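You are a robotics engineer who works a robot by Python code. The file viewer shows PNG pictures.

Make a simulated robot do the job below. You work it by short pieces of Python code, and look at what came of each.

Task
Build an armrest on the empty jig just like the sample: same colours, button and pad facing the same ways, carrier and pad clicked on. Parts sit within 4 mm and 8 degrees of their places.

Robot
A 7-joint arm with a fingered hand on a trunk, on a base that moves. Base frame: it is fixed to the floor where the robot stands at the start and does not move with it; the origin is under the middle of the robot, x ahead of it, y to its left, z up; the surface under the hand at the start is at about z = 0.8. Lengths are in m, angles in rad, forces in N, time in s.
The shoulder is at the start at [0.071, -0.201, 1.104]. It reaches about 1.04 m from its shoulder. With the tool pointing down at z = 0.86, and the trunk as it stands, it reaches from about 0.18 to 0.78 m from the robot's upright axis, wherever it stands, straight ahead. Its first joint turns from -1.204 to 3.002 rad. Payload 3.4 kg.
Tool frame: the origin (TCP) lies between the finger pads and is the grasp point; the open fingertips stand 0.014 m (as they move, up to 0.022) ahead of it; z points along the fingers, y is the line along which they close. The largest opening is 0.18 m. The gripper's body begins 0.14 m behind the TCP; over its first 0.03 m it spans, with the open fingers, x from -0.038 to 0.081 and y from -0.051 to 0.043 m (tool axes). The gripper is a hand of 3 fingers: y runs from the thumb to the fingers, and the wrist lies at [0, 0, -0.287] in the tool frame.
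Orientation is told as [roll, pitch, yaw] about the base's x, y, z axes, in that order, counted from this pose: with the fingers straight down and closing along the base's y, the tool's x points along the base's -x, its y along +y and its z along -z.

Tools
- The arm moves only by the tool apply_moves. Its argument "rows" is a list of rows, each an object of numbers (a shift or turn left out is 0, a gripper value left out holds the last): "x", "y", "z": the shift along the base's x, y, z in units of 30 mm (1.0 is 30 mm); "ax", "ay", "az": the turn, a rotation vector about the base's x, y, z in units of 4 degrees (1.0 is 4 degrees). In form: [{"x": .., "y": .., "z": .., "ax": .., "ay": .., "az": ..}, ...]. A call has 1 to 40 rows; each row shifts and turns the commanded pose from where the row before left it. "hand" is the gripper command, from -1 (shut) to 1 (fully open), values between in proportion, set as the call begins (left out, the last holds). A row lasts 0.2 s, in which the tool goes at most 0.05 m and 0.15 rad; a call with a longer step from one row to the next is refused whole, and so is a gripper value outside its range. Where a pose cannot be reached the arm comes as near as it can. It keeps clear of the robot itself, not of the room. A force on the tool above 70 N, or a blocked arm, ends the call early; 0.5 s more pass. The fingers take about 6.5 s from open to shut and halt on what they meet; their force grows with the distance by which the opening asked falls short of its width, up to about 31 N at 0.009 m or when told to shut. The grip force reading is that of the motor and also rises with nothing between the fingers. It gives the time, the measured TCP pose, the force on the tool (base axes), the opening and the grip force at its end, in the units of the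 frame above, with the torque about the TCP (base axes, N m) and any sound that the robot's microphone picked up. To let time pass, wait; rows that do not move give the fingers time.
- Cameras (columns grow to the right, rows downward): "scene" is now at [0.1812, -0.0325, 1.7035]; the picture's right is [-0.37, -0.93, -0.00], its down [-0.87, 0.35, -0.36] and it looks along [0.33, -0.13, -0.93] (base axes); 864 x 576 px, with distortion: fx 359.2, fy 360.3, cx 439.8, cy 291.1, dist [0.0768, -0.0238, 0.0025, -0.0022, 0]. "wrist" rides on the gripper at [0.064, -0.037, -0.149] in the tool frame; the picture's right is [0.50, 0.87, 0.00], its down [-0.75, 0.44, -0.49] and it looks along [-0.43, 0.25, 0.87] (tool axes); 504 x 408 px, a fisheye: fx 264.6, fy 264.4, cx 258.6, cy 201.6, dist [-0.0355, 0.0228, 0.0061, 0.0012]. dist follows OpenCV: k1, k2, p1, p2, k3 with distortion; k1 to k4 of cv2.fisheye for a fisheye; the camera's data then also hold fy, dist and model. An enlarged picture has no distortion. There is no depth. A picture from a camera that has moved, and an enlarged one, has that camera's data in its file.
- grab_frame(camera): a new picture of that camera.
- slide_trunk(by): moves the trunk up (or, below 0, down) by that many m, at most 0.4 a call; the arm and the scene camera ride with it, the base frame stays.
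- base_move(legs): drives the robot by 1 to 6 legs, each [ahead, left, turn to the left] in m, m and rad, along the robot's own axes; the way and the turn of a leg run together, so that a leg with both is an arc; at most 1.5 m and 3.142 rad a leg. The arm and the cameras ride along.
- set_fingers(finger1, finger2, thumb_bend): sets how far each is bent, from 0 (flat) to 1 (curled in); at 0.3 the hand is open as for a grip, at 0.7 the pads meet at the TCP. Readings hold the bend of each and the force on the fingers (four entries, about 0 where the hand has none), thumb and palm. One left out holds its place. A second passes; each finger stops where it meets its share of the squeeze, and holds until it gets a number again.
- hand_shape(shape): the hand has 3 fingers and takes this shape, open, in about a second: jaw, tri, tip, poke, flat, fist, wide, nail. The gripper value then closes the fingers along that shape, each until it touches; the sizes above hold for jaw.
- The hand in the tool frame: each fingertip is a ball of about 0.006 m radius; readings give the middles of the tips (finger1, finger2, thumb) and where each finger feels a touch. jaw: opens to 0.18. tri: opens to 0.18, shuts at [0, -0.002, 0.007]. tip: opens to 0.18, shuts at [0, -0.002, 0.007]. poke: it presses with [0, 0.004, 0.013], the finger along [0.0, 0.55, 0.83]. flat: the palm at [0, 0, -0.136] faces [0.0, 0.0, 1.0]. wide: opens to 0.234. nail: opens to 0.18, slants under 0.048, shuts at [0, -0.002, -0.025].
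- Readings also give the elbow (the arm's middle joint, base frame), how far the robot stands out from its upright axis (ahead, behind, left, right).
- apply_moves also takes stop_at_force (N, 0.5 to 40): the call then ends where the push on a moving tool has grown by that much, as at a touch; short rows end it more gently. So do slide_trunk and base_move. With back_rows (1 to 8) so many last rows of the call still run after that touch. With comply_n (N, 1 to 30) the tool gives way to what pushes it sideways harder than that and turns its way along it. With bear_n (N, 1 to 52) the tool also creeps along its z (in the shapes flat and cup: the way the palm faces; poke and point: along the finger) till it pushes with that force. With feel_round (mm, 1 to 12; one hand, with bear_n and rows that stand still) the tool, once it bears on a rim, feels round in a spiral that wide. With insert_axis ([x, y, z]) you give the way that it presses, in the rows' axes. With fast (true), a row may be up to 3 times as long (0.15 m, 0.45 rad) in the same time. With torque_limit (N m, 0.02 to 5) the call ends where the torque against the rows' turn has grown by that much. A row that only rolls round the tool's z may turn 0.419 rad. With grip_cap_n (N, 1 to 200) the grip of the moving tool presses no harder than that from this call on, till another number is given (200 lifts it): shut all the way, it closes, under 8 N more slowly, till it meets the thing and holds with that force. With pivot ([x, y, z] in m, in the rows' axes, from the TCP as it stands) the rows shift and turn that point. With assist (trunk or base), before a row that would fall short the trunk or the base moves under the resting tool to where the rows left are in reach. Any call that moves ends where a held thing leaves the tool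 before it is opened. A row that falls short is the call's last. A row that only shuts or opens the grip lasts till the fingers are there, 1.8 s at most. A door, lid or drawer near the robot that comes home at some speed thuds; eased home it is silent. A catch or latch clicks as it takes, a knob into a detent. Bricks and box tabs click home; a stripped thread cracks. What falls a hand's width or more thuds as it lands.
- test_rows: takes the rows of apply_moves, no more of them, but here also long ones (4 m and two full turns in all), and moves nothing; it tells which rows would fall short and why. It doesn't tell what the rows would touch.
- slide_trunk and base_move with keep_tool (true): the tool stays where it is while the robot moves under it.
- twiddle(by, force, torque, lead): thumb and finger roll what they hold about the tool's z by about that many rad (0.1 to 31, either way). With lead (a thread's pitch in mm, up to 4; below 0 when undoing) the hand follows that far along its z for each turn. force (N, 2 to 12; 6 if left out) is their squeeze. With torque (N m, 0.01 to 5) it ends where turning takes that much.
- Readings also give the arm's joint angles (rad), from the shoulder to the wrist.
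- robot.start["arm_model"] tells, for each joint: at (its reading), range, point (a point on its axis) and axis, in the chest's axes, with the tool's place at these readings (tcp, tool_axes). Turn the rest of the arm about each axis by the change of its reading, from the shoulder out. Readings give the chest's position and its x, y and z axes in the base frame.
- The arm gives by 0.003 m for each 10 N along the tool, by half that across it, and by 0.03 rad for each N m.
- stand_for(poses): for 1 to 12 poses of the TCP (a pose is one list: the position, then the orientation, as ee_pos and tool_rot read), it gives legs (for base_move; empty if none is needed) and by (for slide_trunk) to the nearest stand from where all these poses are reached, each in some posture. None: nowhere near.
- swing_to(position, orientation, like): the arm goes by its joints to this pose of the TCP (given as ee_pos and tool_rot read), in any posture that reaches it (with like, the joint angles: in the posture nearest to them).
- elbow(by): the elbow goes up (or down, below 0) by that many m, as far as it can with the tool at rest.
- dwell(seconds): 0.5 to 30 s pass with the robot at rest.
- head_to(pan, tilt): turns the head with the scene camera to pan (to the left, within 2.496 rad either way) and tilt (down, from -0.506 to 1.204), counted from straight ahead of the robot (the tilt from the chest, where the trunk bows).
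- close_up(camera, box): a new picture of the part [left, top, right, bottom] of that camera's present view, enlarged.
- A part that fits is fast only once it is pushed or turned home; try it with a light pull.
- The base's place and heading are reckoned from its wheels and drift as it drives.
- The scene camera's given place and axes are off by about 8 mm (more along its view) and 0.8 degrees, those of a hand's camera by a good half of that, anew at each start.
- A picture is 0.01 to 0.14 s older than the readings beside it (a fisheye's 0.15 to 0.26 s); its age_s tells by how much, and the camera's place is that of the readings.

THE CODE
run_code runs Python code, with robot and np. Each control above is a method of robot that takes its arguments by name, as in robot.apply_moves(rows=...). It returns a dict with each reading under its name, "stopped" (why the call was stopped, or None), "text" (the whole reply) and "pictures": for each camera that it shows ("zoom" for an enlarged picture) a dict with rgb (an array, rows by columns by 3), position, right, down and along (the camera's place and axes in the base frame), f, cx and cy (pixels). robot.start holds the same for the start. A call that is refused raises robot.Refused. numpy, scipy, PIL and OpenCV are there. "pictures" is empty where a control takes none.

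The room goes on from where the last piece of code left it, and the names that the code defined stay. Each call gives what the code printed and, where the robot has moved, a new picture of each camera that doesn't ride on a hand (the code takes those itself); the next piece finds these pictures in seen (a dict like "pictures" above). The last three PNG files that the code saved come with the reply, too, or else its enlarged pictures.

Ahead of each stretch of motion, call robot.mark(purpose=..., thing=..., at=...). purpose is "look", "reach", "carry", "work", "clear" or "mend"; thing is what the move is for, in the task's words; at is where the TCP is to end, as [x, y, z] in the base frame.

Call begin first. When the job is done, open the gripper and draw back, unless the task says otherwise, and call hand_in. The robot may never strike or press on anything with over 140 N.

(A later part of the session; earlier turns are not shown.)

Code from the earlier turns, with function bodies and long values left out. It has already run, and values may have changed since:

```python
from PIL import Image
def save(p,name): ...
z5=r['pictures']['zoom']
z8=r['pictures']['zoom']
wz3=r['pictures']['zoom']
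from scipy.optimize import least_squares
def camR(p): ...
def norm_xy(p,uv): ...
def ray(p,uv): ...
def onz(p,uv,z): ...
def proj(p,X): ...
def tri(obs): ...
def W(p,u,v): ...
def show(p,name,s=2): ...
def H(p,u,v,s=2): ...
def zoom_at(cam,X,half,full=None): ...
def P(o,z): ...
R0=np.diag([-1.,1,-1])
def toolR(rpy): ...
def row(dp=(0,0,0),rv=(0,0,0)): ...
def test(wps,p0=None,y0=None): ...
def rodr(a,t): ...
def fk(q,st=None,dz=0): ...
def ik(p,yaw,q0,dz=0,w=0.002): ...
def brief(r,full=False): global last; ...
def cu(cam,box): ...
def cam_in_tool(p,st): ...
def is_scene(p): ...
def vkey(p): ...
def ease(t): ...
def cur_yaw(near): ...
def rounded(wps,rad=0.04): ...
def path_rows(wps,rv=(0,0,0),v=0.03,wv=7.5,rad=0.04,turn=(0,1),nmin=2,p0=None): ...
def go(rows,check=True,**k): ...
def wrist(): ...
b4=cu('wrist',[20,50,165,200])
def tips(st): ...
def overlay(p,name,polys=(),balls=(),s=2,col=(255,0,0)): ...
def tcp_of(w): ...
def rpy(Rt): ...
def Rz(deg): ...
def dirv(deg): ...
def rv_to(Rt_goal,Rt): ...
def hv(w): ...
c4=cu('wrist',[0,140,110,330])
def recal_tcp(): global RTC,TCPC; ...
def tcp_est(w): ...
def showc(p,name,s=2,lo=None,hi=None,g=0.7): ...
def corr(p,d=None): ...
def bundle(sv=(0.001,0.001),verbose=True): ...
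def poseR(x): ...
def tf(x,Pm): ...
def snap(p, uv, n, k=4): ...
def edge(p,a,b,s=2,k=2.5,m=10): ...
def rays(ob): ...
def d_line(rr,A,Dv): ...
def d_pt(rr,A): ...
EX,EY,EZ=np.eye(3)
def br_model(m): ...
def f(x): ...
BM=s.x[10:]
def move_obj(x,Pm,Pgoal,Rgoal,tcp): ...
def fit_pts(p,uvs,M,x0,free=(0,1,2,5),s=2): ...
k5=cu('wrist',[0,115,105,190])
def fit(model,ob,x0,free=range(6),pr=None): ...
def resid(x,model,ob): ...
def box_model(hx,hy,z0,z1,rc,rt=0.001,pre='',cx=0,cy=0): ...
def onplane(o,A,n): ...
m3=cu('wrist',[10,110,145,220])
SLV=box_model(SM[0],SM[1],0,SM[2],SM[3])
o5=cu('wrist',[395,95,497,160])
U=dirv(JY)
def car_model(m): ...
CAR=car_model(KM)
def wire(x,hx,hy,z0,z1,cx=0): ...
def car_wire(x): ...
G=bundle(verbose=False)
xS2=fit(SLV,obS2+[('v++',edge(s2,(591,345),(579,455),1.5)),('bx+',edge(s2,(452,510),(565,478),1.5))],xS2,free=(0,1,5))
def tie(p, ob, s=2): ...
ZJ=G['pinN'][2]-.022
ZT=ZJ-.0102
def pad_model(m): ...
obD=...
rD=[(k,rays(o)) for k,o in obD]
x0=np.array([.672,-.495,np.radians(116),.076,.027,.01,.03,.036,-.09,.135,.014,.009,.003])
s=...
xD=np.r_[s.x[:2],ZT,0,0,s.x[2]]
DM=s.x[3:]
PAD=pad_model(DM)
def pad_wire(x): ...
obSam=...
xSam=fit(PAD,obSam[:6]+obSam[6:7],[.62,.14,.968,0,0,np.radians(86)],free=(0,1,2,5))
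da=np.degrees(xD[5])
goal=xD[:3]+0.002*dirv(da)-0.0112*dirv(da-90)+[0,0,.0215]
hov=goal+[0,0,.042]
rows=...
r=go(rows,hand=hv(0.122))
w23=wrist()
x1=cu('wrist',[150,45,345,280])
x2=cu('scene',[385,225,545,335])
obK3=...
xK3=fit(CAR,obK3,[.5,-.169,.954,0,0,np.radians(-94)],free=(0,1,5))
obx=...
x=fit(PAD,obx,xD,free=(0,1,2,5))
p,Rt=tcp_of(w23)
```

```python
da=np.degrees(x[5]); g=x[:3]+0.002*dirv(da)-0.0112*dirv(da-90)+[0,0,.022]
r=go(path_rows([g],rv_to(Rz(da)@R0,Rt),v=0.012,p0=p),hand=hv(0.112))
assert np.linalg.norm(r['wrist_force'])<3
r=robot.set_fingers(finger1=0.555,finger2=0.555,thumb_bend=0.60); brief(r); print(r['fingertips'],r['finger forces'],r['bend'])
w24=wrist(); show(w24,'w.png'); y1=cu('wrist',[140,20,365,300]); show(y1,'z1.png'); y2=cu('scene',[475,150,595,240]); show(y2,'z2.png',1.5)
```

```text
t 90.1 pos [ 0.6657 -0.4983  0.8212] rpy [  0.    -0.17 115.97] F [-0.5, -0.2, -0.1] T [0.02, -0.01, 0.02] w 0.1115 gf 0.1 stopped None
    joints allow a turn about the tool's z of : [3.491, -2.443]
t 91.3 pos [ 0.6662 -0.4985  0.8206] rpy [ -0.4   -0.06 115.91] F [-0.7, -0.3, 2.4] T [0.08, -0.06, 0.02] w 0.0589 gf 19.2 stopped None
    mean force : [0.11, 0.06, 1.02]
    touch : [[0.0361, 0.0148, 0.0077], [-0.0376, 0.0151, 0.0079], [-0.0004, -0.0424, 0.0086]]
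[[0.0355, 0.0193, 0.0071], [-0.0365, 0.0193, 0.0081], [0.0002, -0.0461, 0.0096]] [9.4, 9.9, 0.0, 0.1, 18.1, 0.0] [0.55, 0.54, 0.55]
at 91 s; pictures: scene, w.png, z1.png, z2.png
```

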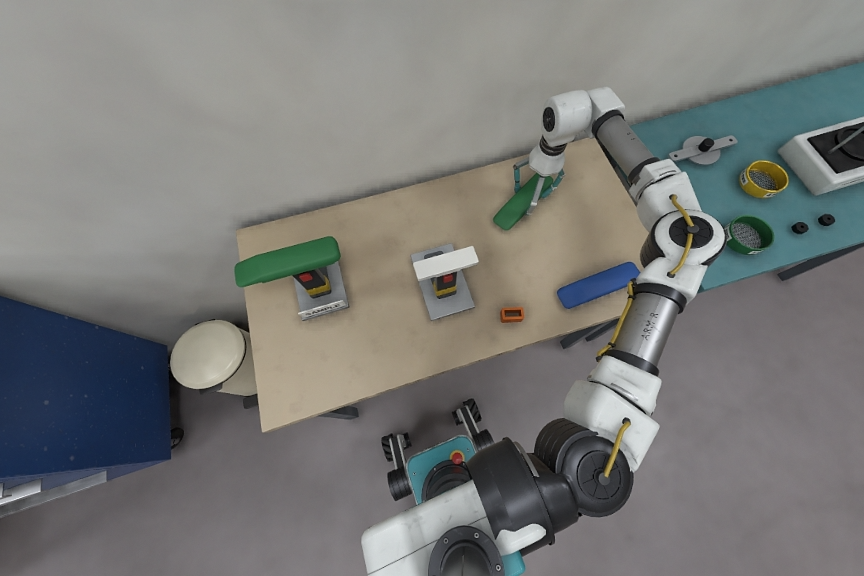

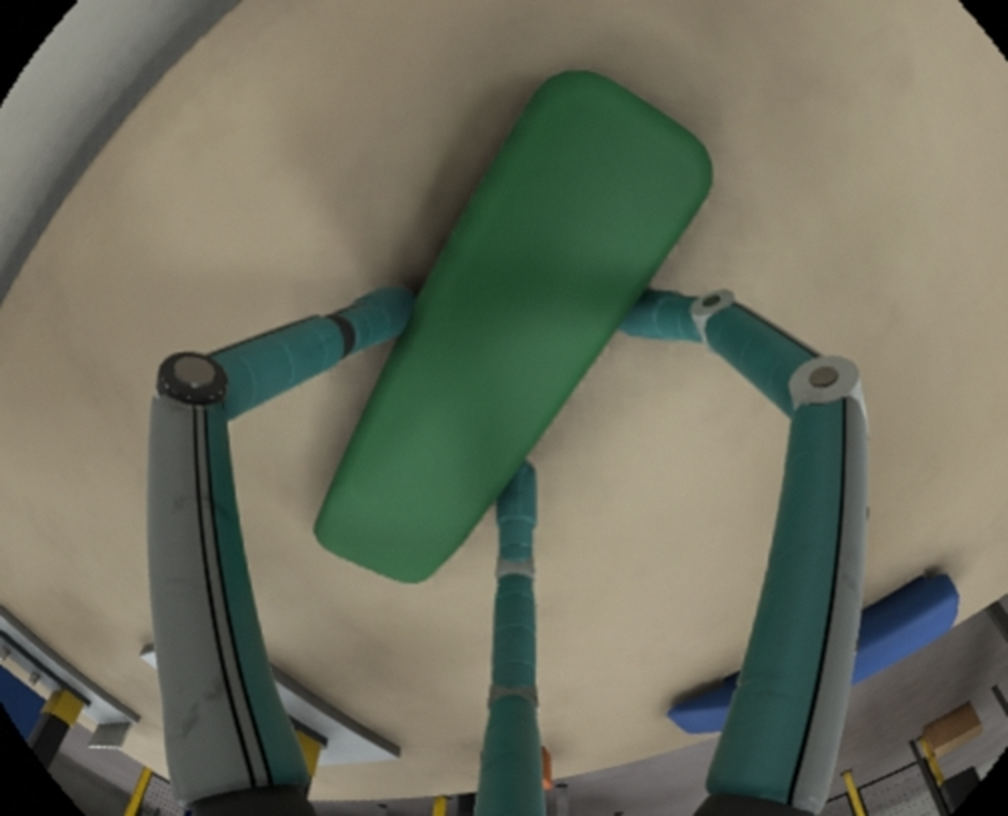

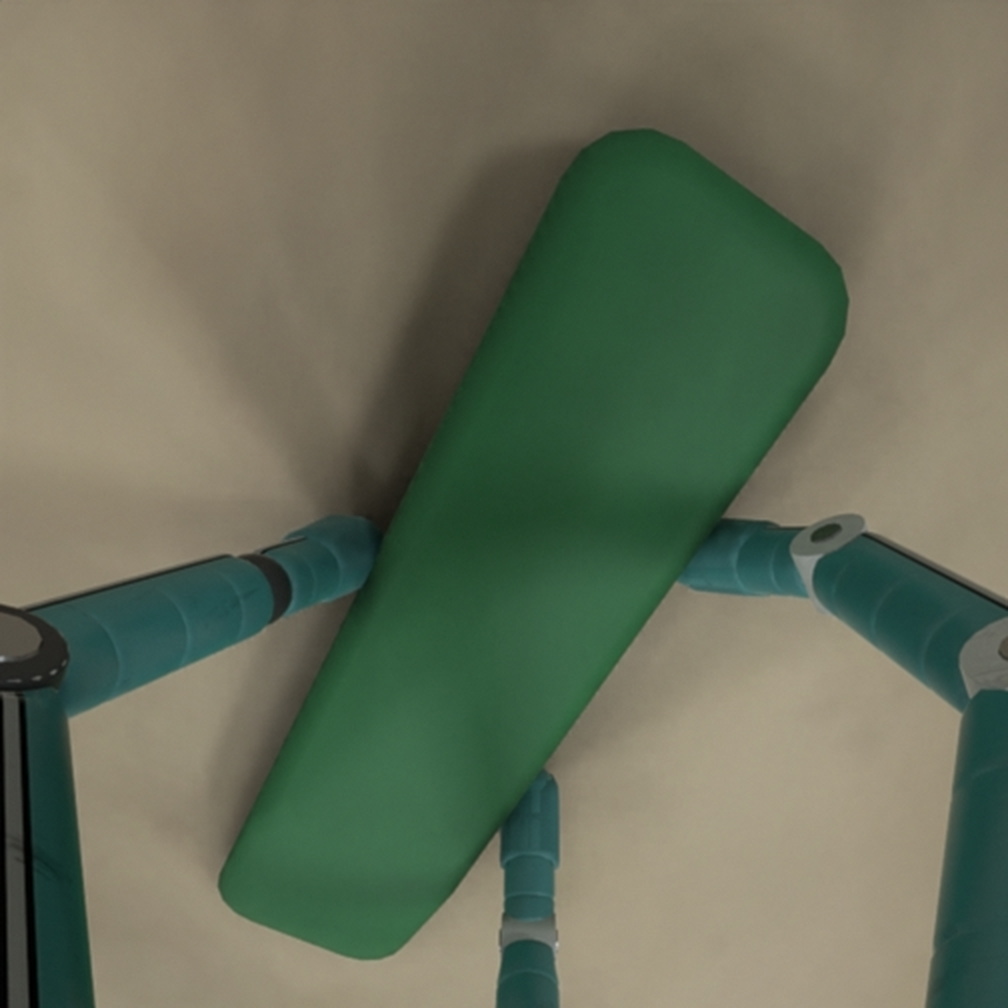

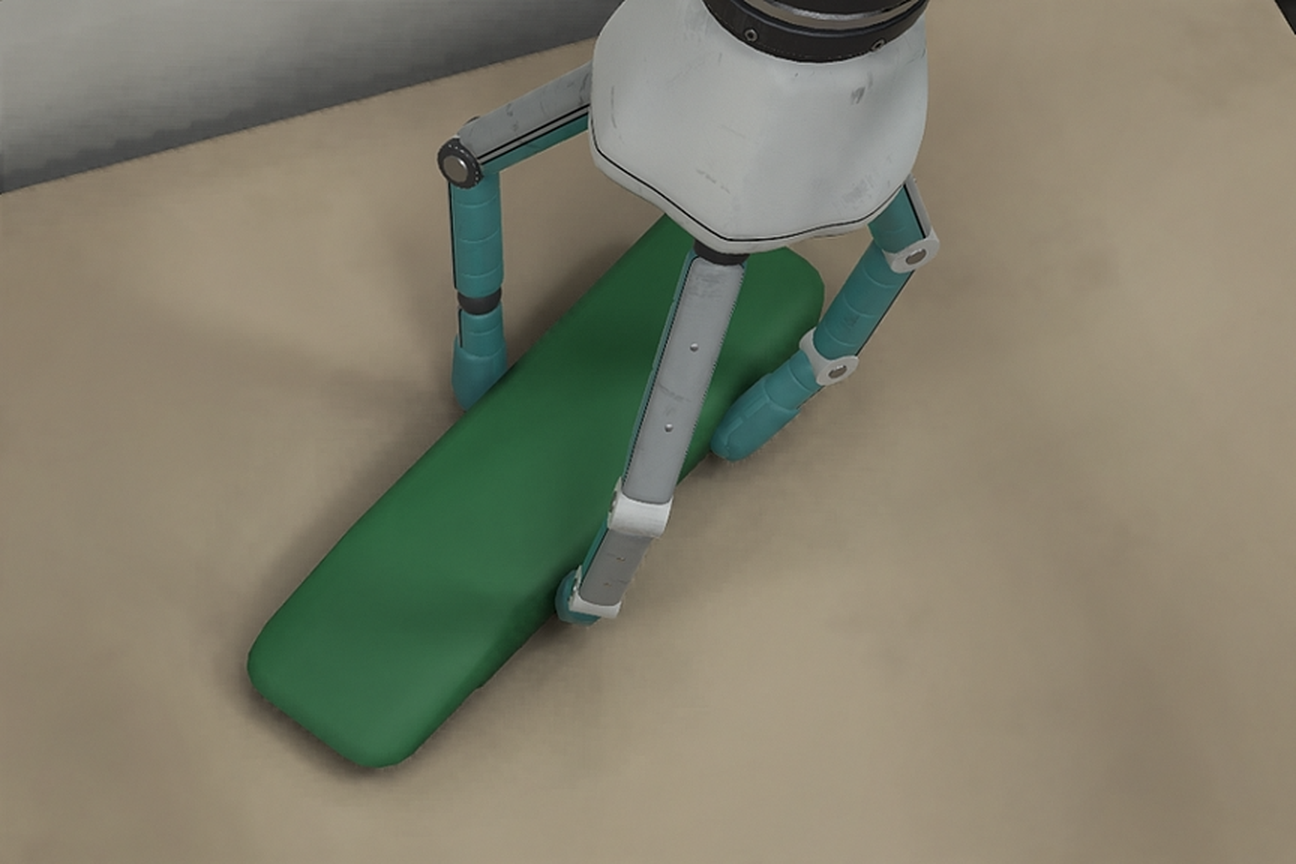

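```python
oby=[('by-',edge(y1,(558,190),(228,862))),('ty+',edge(y1,(822,372),(725,513))),('ty+',edge(y1,(672,589),(548,765))),('nx',edge(y1,(250,921),(345,955))),('bx-',edge(y1,(695,150),(808,236)))]
x=fit(PAD,oby,xD,free=(0,1,2,5)); xx=fit(PAD,oby,x)
p,Rt=tcp_of(w24); print('pad in tool',Rt.T@(x[:3]-p))
KTOP=np.array([0.4985,-0.1695,0.9788]); KY=85.95
dp,rv=move_obj(x,[0,0,0],KTOP+[0,0,.010],Rz(KY),p); goal=p+dp; print(goal,rv)
p,_=tcp_est(w24)
robot.mark(purpose='carry',thing='green pad onto the carrier, nose as on the sample',at=(goal-[0,0,.017]).tolist())
rows=path_rows([[p[0],p[1],goal[2]+.025],goal+[0,0,.02],goal],rv,v=0.033,wv=6,p0=p,turn=(.15,.85),rad=0.12); print(len(rows))
r=go(rows); print(r['fingertips'],r['finger forces'],r['bend'])
w25=wrist(); show(w25,'w.png'); aa1=cu('wrist',[140,20,365,300]); show(aa1,'z1.png'); aa2=cu('scene',[370,220,545,335]); show(aa2,'z2.png',1.5)
```

```text
fit [ 0.6754 -0.4946  0.8024] [  0.     0.   116.37] res [ 0.8  0.2  0.   0.1  0.1  0.2 -0.1 -0.2 -0.1 -0. ]
fit [ 0.6752 -0.4951  0.8015] [  0.48  -0.69 116.2 ] res [ 0.   0.1 -0.1  0.   0.   0.2 -0.1  0.  -0.  -0. ]
pad in tool [ 0.0008 -0.0107  0.0186]
[ 0.4879 -0.1678  1.0073] [  0.       0.     -30.4246]
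23
t 96.4 pos [ 0.4871 -0.1676  1.0073] rpy [ 0.29  0.17 85.54] F [0.5, -0.7, -1.8] T [0.0, 0.01, 0.0] w 0.0589 gf 18.1 stopped None
    touch : [[0.036, 0.0135, 0.0084], [-0.0373, 0.0136, 0.0081], [-0.0005, -0.0448, 0.0093]]
    joints allow a turn about the tool's z of : [2.269, -4.014]
[[0.0352, 0.0182, 0.0064], [-0.0369, 0.0179, 0.0081], [0.0001, -0.0473, 0.0097]] [9.1, 9.2, 0.0, 0.1, 18.6, 0.0] [0.55, 0.55, 0.55]
at 96 s; pictures: scene, w.png, z1.png, z2.png
```

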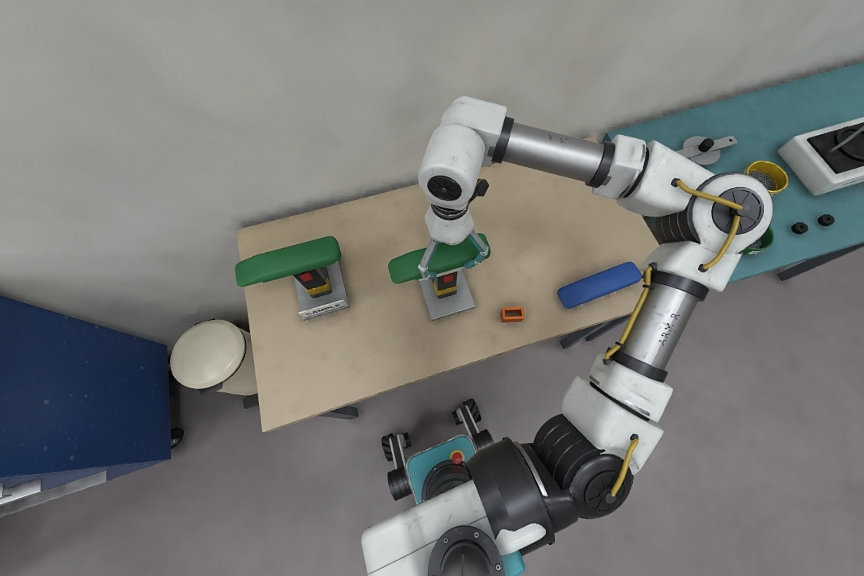

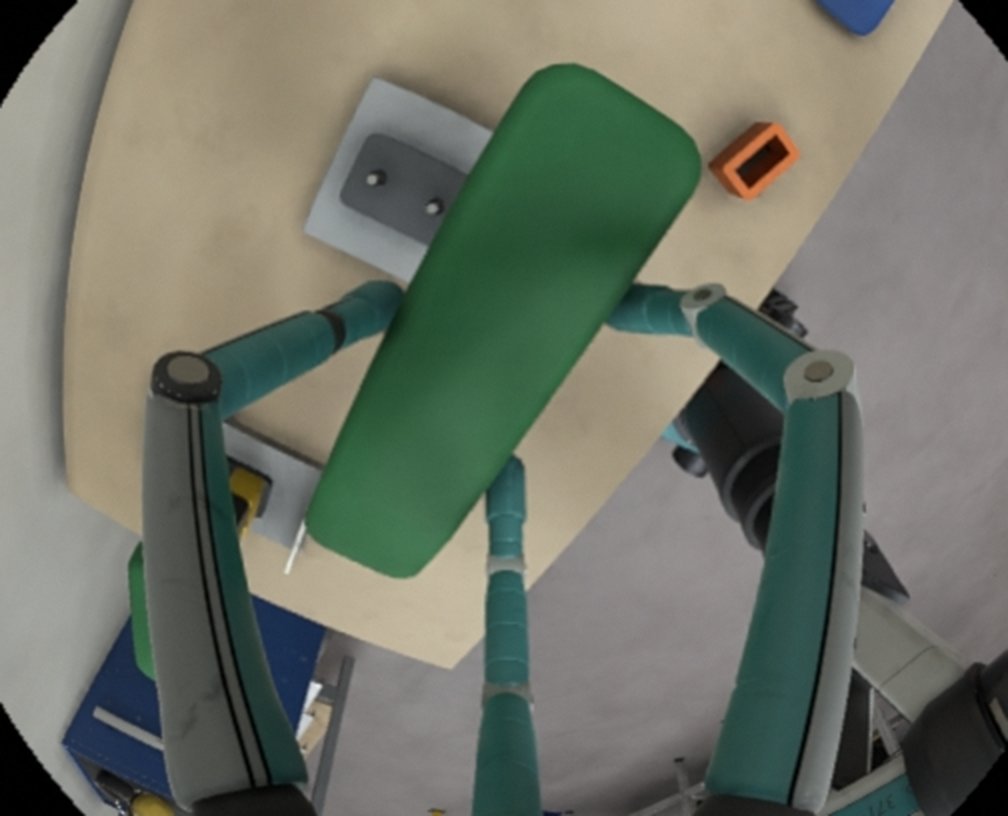

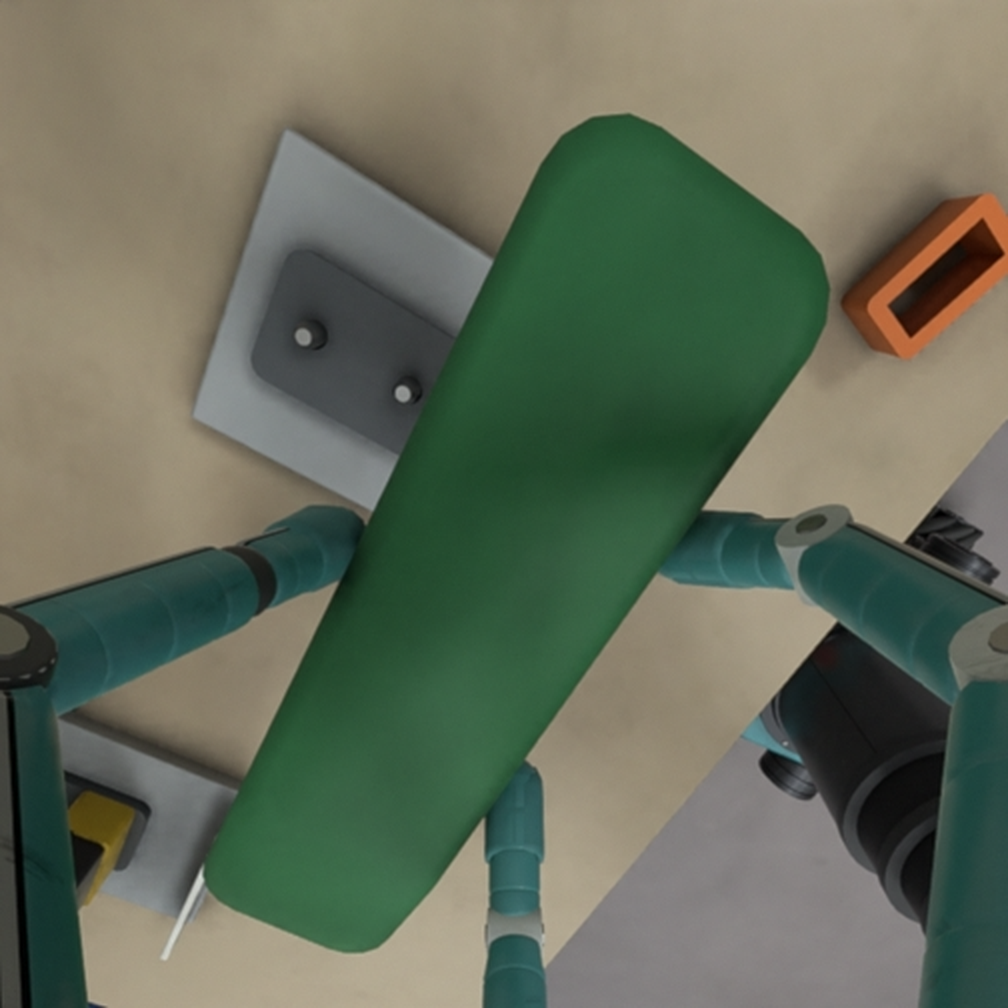

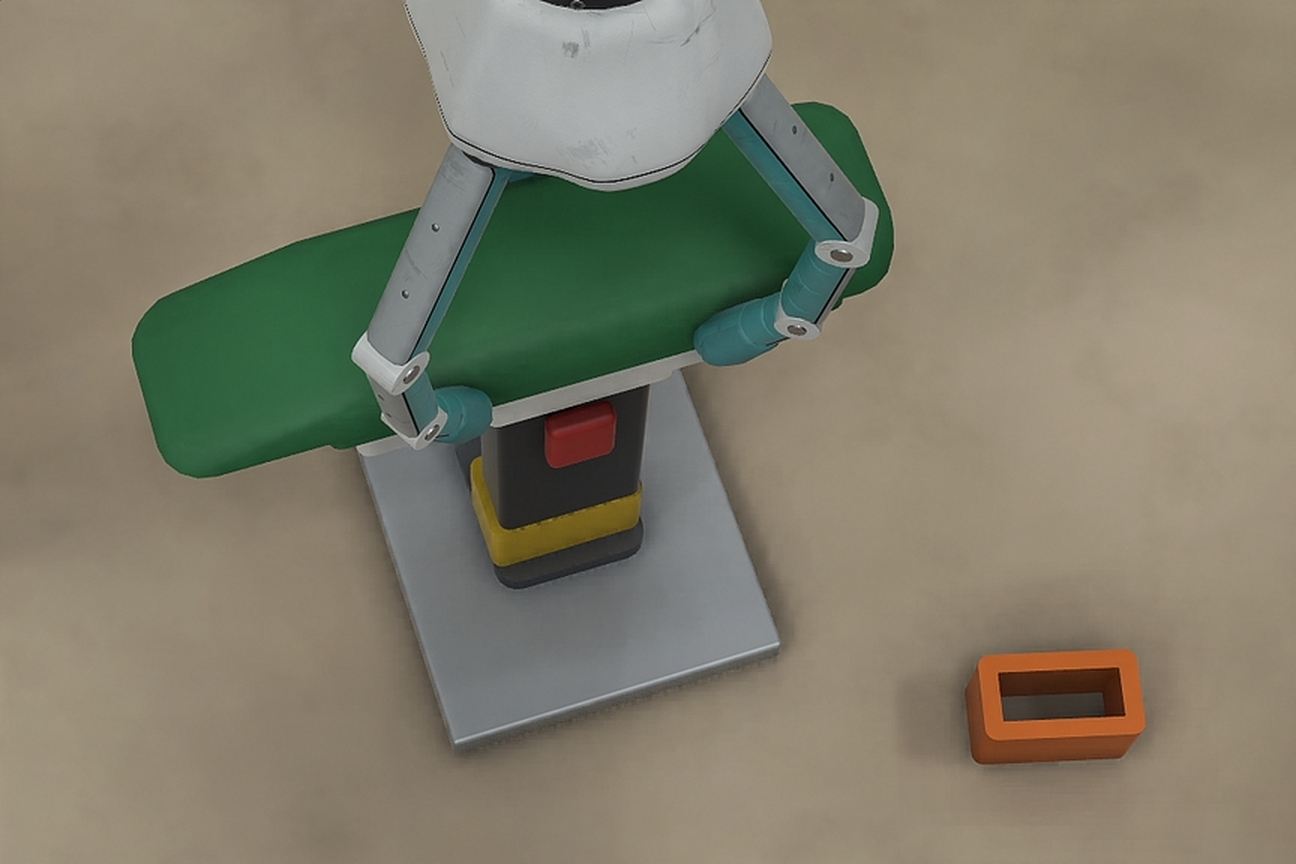

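```python
tie(aa1,[(n,H(aa1,*uv)) for n,uv in dict(pinF=(303.5,336.5),pinN=(401.5,394),jFL=(192,416),jFR=(285,128),o1=(886.5,308),o2=(984,217),o3=(1005,252),o4=(908,336)).items()])
tie(aa2,[(n,H(aa2,*uv,1.5)) for n,uv in dict(o1=(997.5,673.5),o2=(1119.5,668),o3=(1125,716),o4=(1002.5,721.5),jNR=(780,643.5),jNL=(452,744.5)).items()])
obH=[('by-',edge(aa1,(535,177),(214,852))),('ty+',edge(aa1,(802,362),(703,508))),('ty+',edge(aa1,(654,580),(530,757))),('nx',edge(aa1,(235,912),(330,947))),('bx-',edge(aa1,(675,136),(790,222))),
('ty-',edge(aa2,(305,240),(412,210),1.5)),('tx-',edge(aa2,(858,132),(880,188),1.5)),('nx',edge(aa2,(135,365),(156,442),1.5)),('by+',edge(aa2,(225,473),(325,446),1.5)),('by+',edge(aa2,(846,297),(866,291),1.5)),('sby+',edge(aa2,(498,406),(690,351),1.5)),('sc++',[H(aa2,336,449,1.5)]),('sc-+',[H(aa2,841,305,1.5)])]
xH=fit(PAD,obH,[.5,-.169,.989,0,0,np.radians(86)])
rH=[(k,rays(o)) for k,o in obH]; rSam=[(k,rays(o)) for k,o in obSam]; rx=[(k,rays(o)) for k,o in obx]; rD2=rD[7:]; rD1=rD[:7]
obSam2=[('tx-',edge(z8,(770,135),(785,190),1)),('bx-',edge(c4,(640,595),(692,712)))]
def f(z):
    M=pad_model(np.r_[z[:9],0.0003])
    return np.r_[resid(z[9:15],M,rH),resid(np.r_[z[15:17],ZT,0,0,z[17]],M,rD2),resid(np.r_[z[18:21],0,0,z[17]],M,rD1),resid(np.r_[z[21:24],0,0,z[17]],M,rx),resid(np.r_[z[24:27],0,0,z[27]],M,rSam),
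       (z[18:21]-np.r_[z[15:17],ZT])*.15,(z[21:24]-np.r_[z[15:17],ZT])*.15,(z[:9]-DM[:9])*.03]
s=least_squares(f,np.r_[DM[:9],xH,xD[:2],xD[5],xD[:3],xD[:3],xSam[:3],xSam[5]],loss='soft_l1',f_scale=.0003,x_scale=1e-3)
print('shape',s.x[:9]); xH2=s.x[9:15]; print('held',xH2[:3],np.degrees(xH2[3:]),'sample',s.x[24:27],np.round(s.fun*1000,1))
print(KTOP,tcp_of(w25)[0],rpy(tcp_of(w25)[1]))
overlay(aa2,'z2.png',pad_wire(xH2)[:6]+car_wire(xK3)[:6],s=1.5)
```

```text
tie [ 0.9  1.7 -0.5 -0.6 -0.3  1. ] 35.1
tie [ 0.1 -0.1  0.3  0.1  0.1 -0. ] 0.8
fit [ 0.5008 -0.1692  0.9883] [ 1.3   0.09 85.68] res [-0.4 -0.7 -0.2 -0.   0.   0.4 -0.1 -0.5 -1.6 -1.7  0.3  0.3  0.7  0.6 -0.5 -0.5 -0.  -0.2  0.   0.2  0.3  0.2  0.1  0.5 -0.  -0.2  0.3 -0.2]
shape [ 0.0775  0.0283  0.008   0.0294  0.0288 -0.0963  0.1252  0.0089  0.0114]
held [ 0.5005 -0.1696  0.9877] [ 2.1358  0.3996 85.6023] sample [0.6207 0.1341 0.9718] [ 0.  -0.  -0.   0.  -0.   0.1 -0.  -0.1 -0.3 -0.3 -0.1 -0.1  0.7  0.7 -0.1 -0.   0.  -0.2 -0.   0.1  0.  -0.1  0.1  0.2  0.   0.1  0.1  0.  -0.2 -0.2 -0.3
 -0.2 -0.2 -0.3  0.   0.   0.3  0.3  0.  -0.2 -0.  -0.1 -0.3 -0.   0.1  0.1  0.1  0.1  0.5  0.5 -0.1 -0.  -0.1 -0.2  0.3  0.6 -0.1 -0.2  0.1  0.1  0.1  0.1
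 -0.  -0.   0.3  0.3 -0.2 -0.2 -0.1 -0.1  0.1  0.1  0.   0.  -0.2 -0.1 -0.   0.1  0.2 -0.2 -0.2 -0.1 -0.1 -0.2 -0.1  0.1  0.1  0.   0.2  0.1  0.1  0.2 -0.
 -0.  -0.  -0.  -0.3 -0.2 -0.   0.1  0.   0.1 -0.  -0.   0.3  0.1  0.2 -0.1  0.3 -0.  -0.  -0.1 -0.1 -0.   0.   0.1 -0.3  0.  -0.2 -0.4  0.   0.   0.   0.
  0.1 -0.   0.   0.   0.2]
[ 0.4985 -0.1695  0.9788] [ 0.4866 -0.1684  1.0094] [ 0.3479  0.079  85.4986]
at 96 s; pictures: z2.png
```

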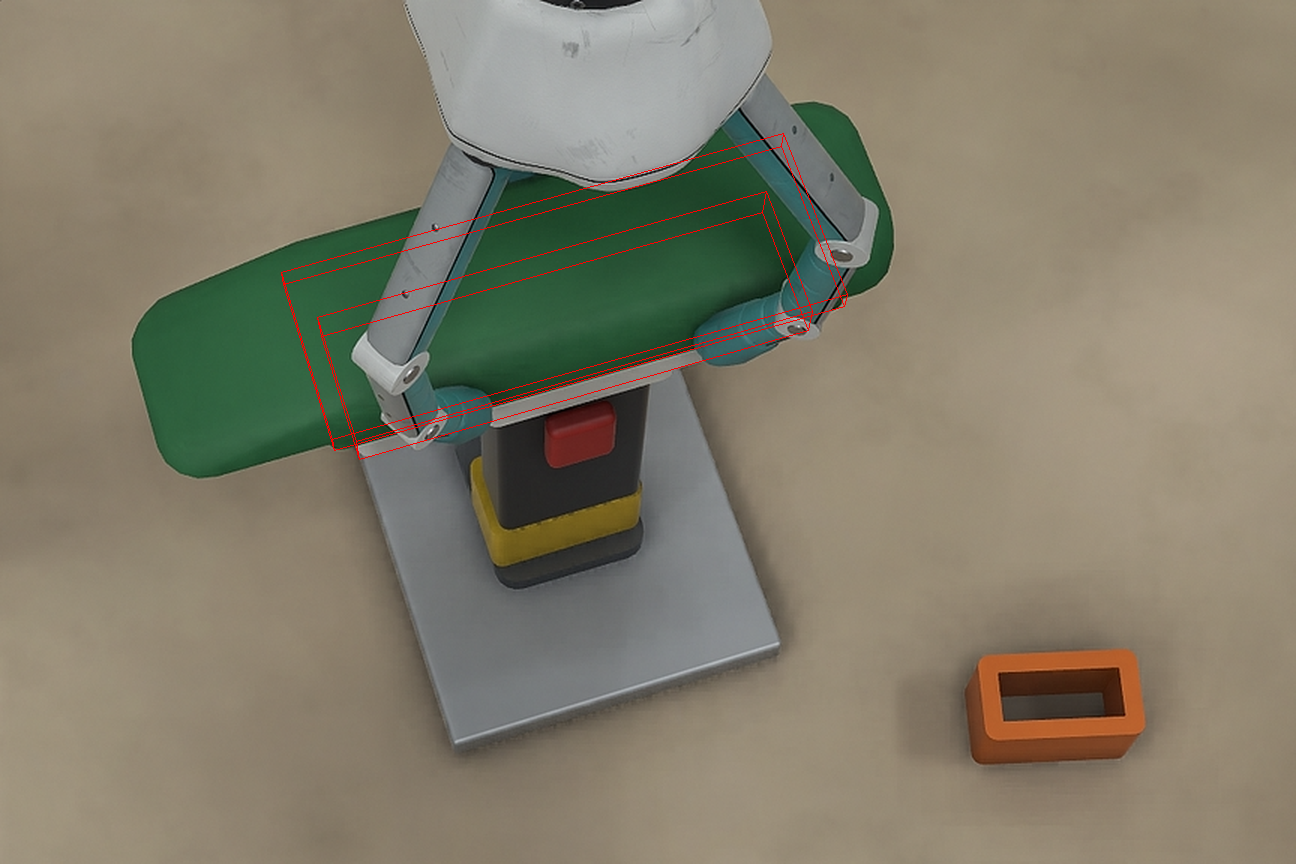

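```python
tie(aa1,[(n,H(aa1,*uv)) for n,uv in dict(pinF=(303.5,336.5),pinN=(401.5,394),jFL=(192,416),jFR=(285,128),o1=(886.5,308),o2=(984,217),o4=(908,336)).items()])
rH=[(k,rays(o)) for k,o in obH]; s=least_squares(f,s.x,loss='soft_l1',f_scale=.0003,x_scale=1e-3); xH2=s.x[9:15].copy(); print('held',xH2[:3],np.degrees(xH2[3:]))
DM=np.r_[s.x[:9],.0003]; PAD=pad_model(DM)
dp,rv=move_obj(xH2,[0,0,0],KTOP+[0,0,.003],Rz(KY),tcp_of(w25)[0]); print(dp,rv)
assert np.linalg.norm(dp[:2])<.005 and np.linalg.norm(rv)<3.5
rows=[row(dp*.5,rv*.5)]*2+[row([0,0,-.002])]*7
r=go(rows,stop_at_force=8); print(r['fingertips'],r['finger forces'])
w26=wrist(); bb1=cu('wrist',[140,20,365,300]); show(bb1,'z1.png'); bb2=cu('scene',[370,220,545,335]); show(bb2,'z2.png',1.5); print(tcp_of(w26)[0])
```

```text
tie [ 0.9  1.6 -0.5 -0.6  0.   0.4] 29.8
held [ 0.5005 -0.1696  0.9876] [ 2.1327  0.3802 85.6313]
[-0.0028 -0.0001 -0.0064] [ 0.2226 -2.1549  0.3257]
t 99.1 pos [ 0.4839 -0.1663  0.9914] rpy [-2.46 -0.23 85.71] F [0.5, -1.0, 2.5] T [-0.04, -0.01, -0.05] w 0.0591 gf 18.3 stopped stopped in row 9: the force on the tool changed by as much as was asked; the commanded pose now lies on the row's line, as far along as the tool got
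    touch : [[0.0364, 0.014, 0.0076], [-0.0376, 0.0134, 0.0079], [0.0001, -0.0439, 0.01]]
    joints allow a turn about the tool's z of : [2.094, -4.014]
    heard : snap
    stopped in row 9 : the force on the tool changed by as much as was asked; the commanded pose now lies on the row's line, as far along as the tool got
[[0.0361, 0.0169, 0.007], [-0.0369, 0.0179, 0.0081], [0.0007, -0.0471, 0.0097]] [9.5, 9.5, 0.0, 0.0, 18.3, 0.0]
[ 0.4841 -0.1682  0.9933]
at 99 s; pictures: scene, z1.png, z2.png
```

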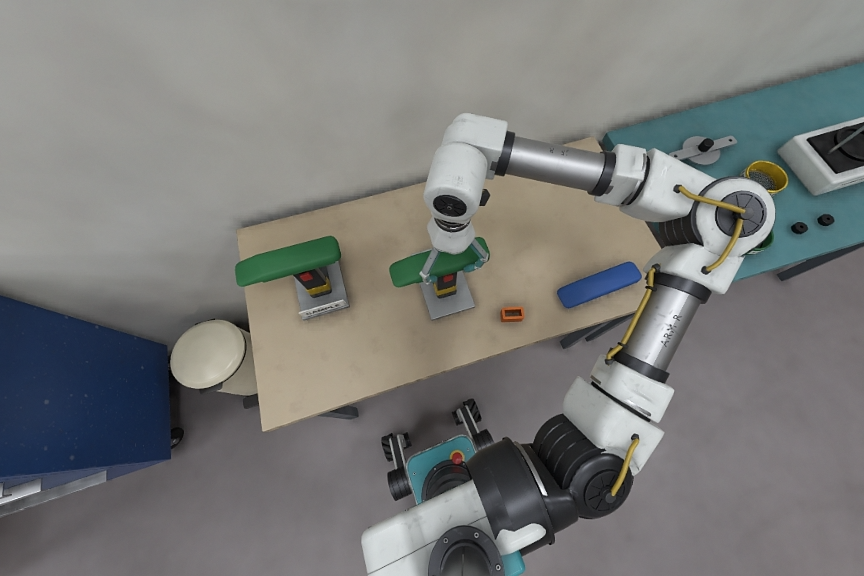

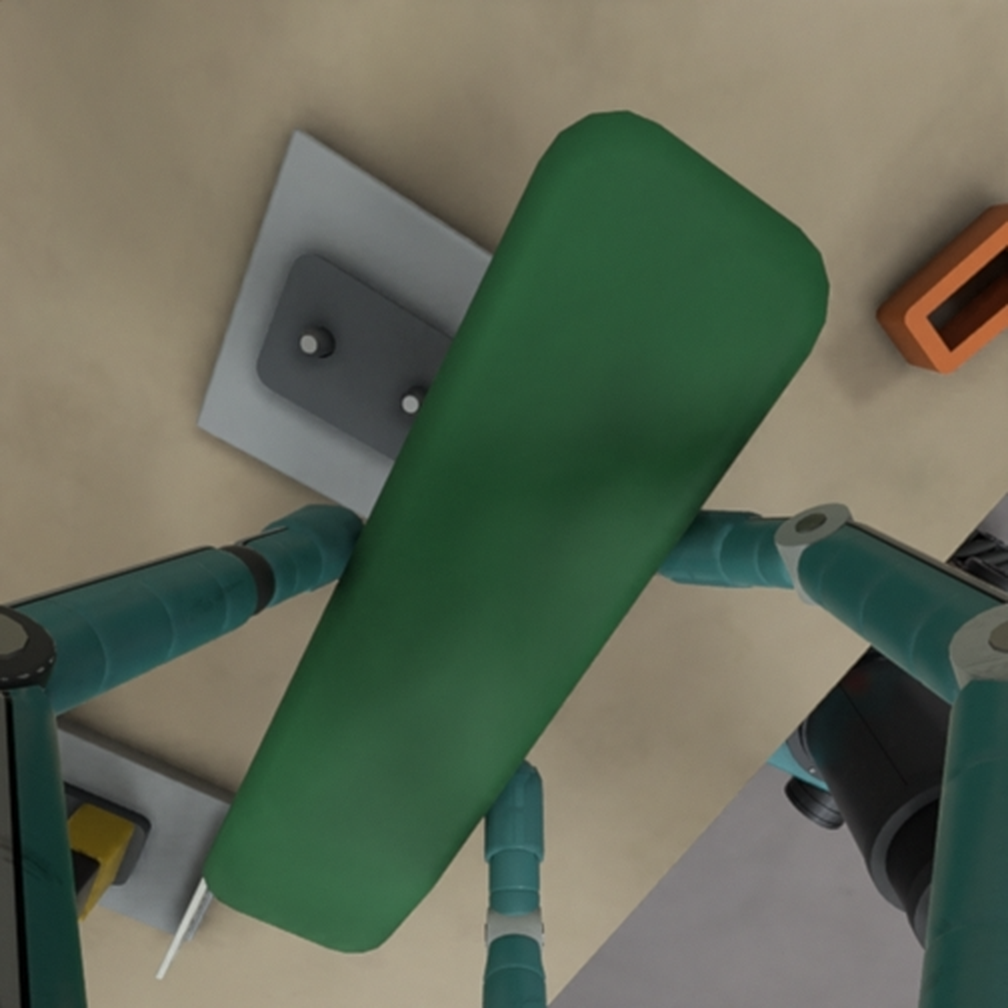

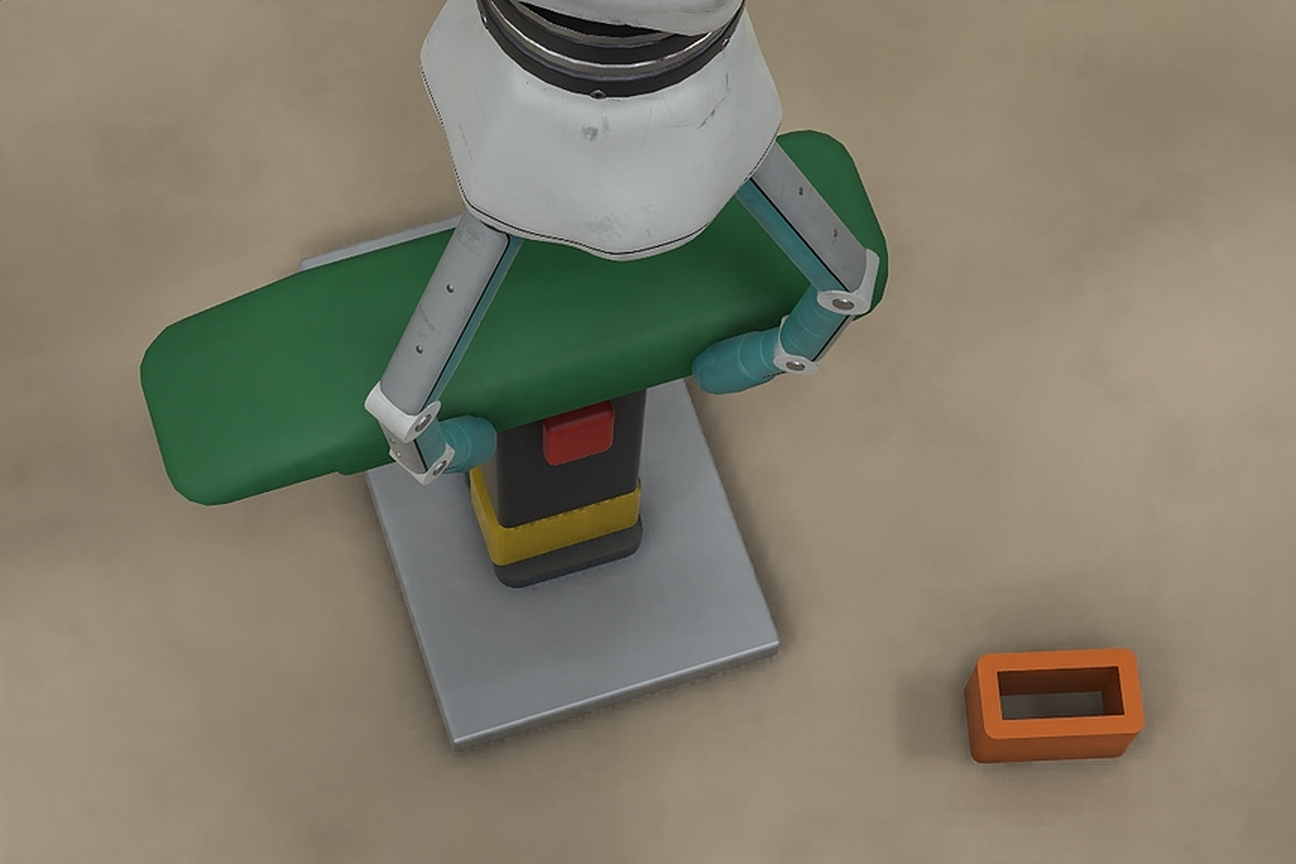

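```python
robot.mark(purpose='work',thing='pad: light pull to check the catch',at=[0.484,-0.167,0.996])
r=go([row([0,0,.0035])]*2+[row()]*2,stop_at_force=12); print(r['fingertips'],r['finger forces'])
cc2=cu('scene',[370,220,545,335])
a=np.hstack([bb2['rgb'][225:410,280:460],cc2['rgb'][225:410,280:460]]); Image.fromarray(a).resize((1440,740),Image.LANCZOS).save('z3.png')
```

```text
t 100.0 pos [ 0.4841 -0.1668  0.9972] rpy [-2.29 -0.17 85.89] F [-0.3, 0.5, -3.3] T [0.01, 0.07, 0.0] w 0.0591 gf 18.2 stopped None
    mean force : [-0.43, -0.4, -2.84]
    touch : [[0.0361, 0.0133, 0.0062], [-0.0375, 0.0144, 0.0072], [0.0004, -0.0441, 0.0098]]
    joints allow a turn about the tool's z of : [2.094, -4.014]
[[0.0361, 0.0169, 0.007], [-0.0369, 0.0179, 0.0081], [0.0007, -0.0471, 0.0097]] [9.0, 9.3, 0.0, 0.0, 18.4, 0.0]
at 100 s; pictures: scene, z3.png
```

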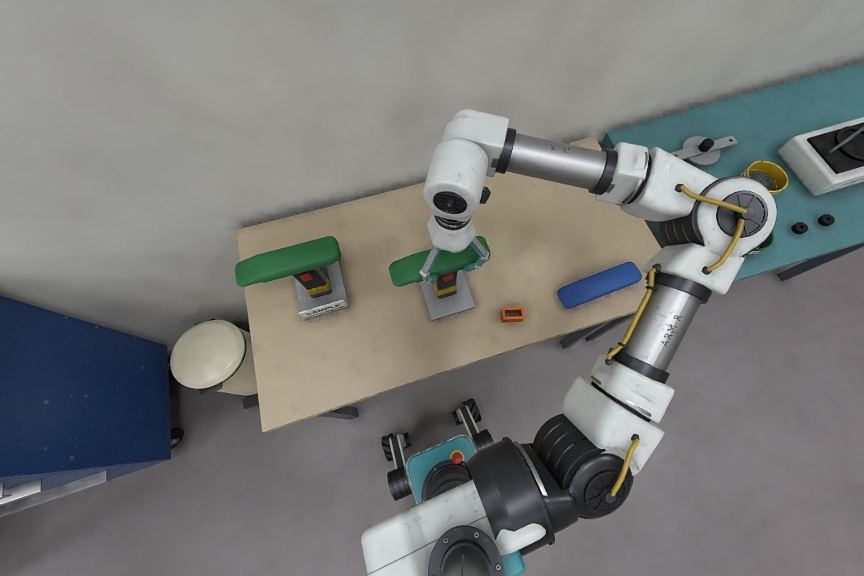

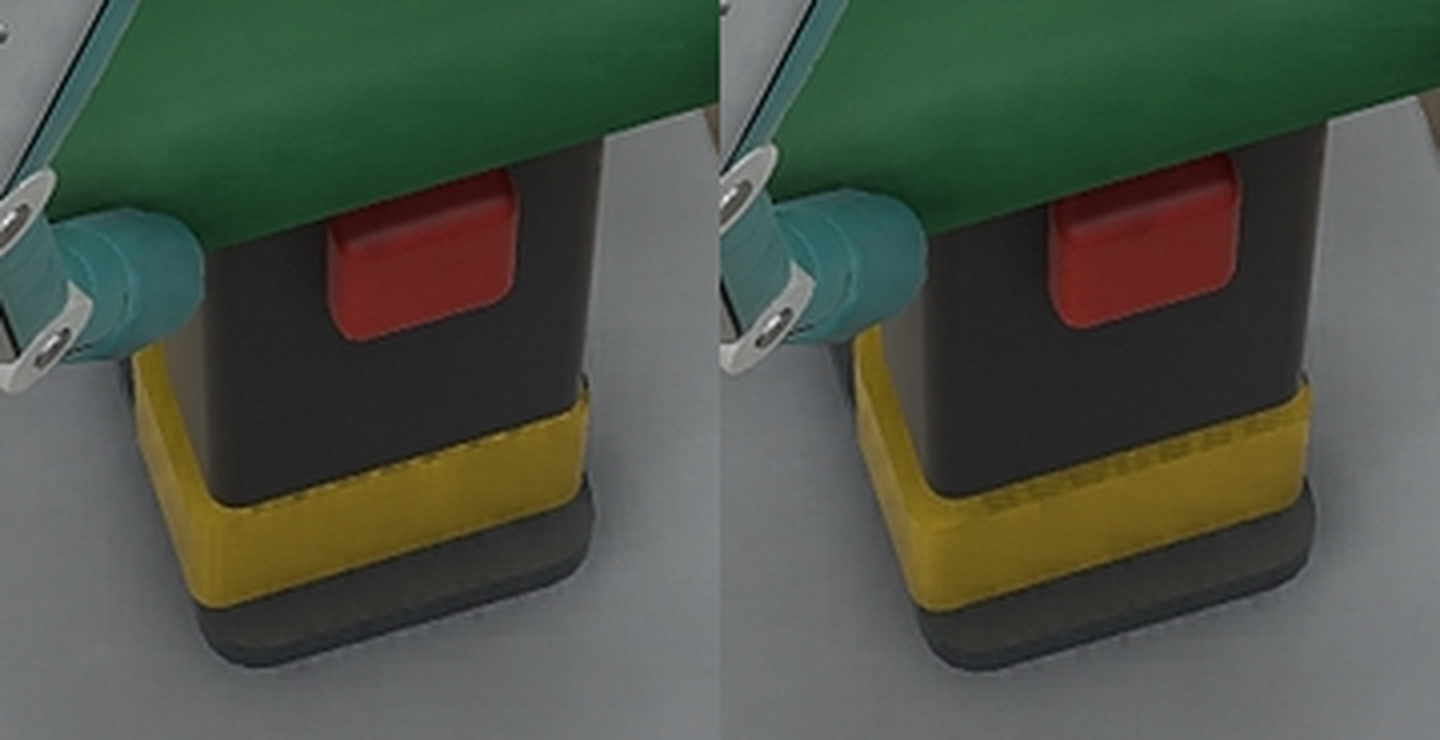

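```python
robot.mark(purpose='work',thing='pad, carrier and sleeve back down on the collar',at=[0.485,-0.167,0.991])
r=go([row([.0005,0,-.004]),row([.0005,0,-.0035])])
p=np.array(r['ee_pos']); Rt=toolR(r['tool_rot'])
end=np.array([0.44,-0.34,1.08])
robot.mark(purpose='clear',thing='finished armrest',at=end.tolist())
r=robot.apply_moves(rows=[row()],hand=hv(0.12)); brief(r); print(r['fingertips'])
assert r['gripper_width']>0.105
r=go(path_rows([[p[0],p[1],1.075],end],rv_to(Rz(86)@R0,Rt),v=0.03,p0=p,rad=0.04),hand=1)
w27=wrist(); show(w27,'w.png'); dd2=cu('scene',[370,220,545,335]); show(dd2,'z2.png',1.5); dd3=cu('scene',[225,190,505,376]); show(dd3,'z3.png',1.5)
```

```text
t 100.7 pos [ 0.4851 -0.1667  0.9909] rpy [-2.29 -0.29 85.71] F [-0.3, 0.2, -0.2] T [-0.02, -0.02, 0.0] w 0.0591 gf 18.2 stopped None
    touch : [[0.0359, 0.0145, 0.0075], [-0.0368, 0.0139, 0.0079], [0.0004, -0.0443, 0.0106]]
    joints allow a turn about the tool's z of : [2.094, -4.014]
t 102.2 pos [ 0.4847 -0.1671  0.99  ] rpy [-2.29 -0.23 85.71] F [0.0, 0.1, 0.1] T [-0.01, 0.0, 0.04] w 0.1201 gf 0.1 stopped None
    mean force : [-0.03, 0.23, 0.5]
    joints allow a turn about the tool's z of : [2.094, -4.014]
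[[0.0567, 0.0329, 0.0077], [-0.0582, 0.0332, 0.0069], [0.0, -0.0659, 0.0074]]
t 104.9 pos [ 0.4387 -0.3402  1.0802] rpy [-0.17 -0.06 86.4 ] F [-0.1, -0.4, 0.2] T [0.01, -0.01, -0.01] w 0.1799 gf 0.2 stopped None
    joints allow a turn about the tool's z of : [2.443, -3.665]
at 105 s; pictures: scene, w.png, z2.png, z3.png
```

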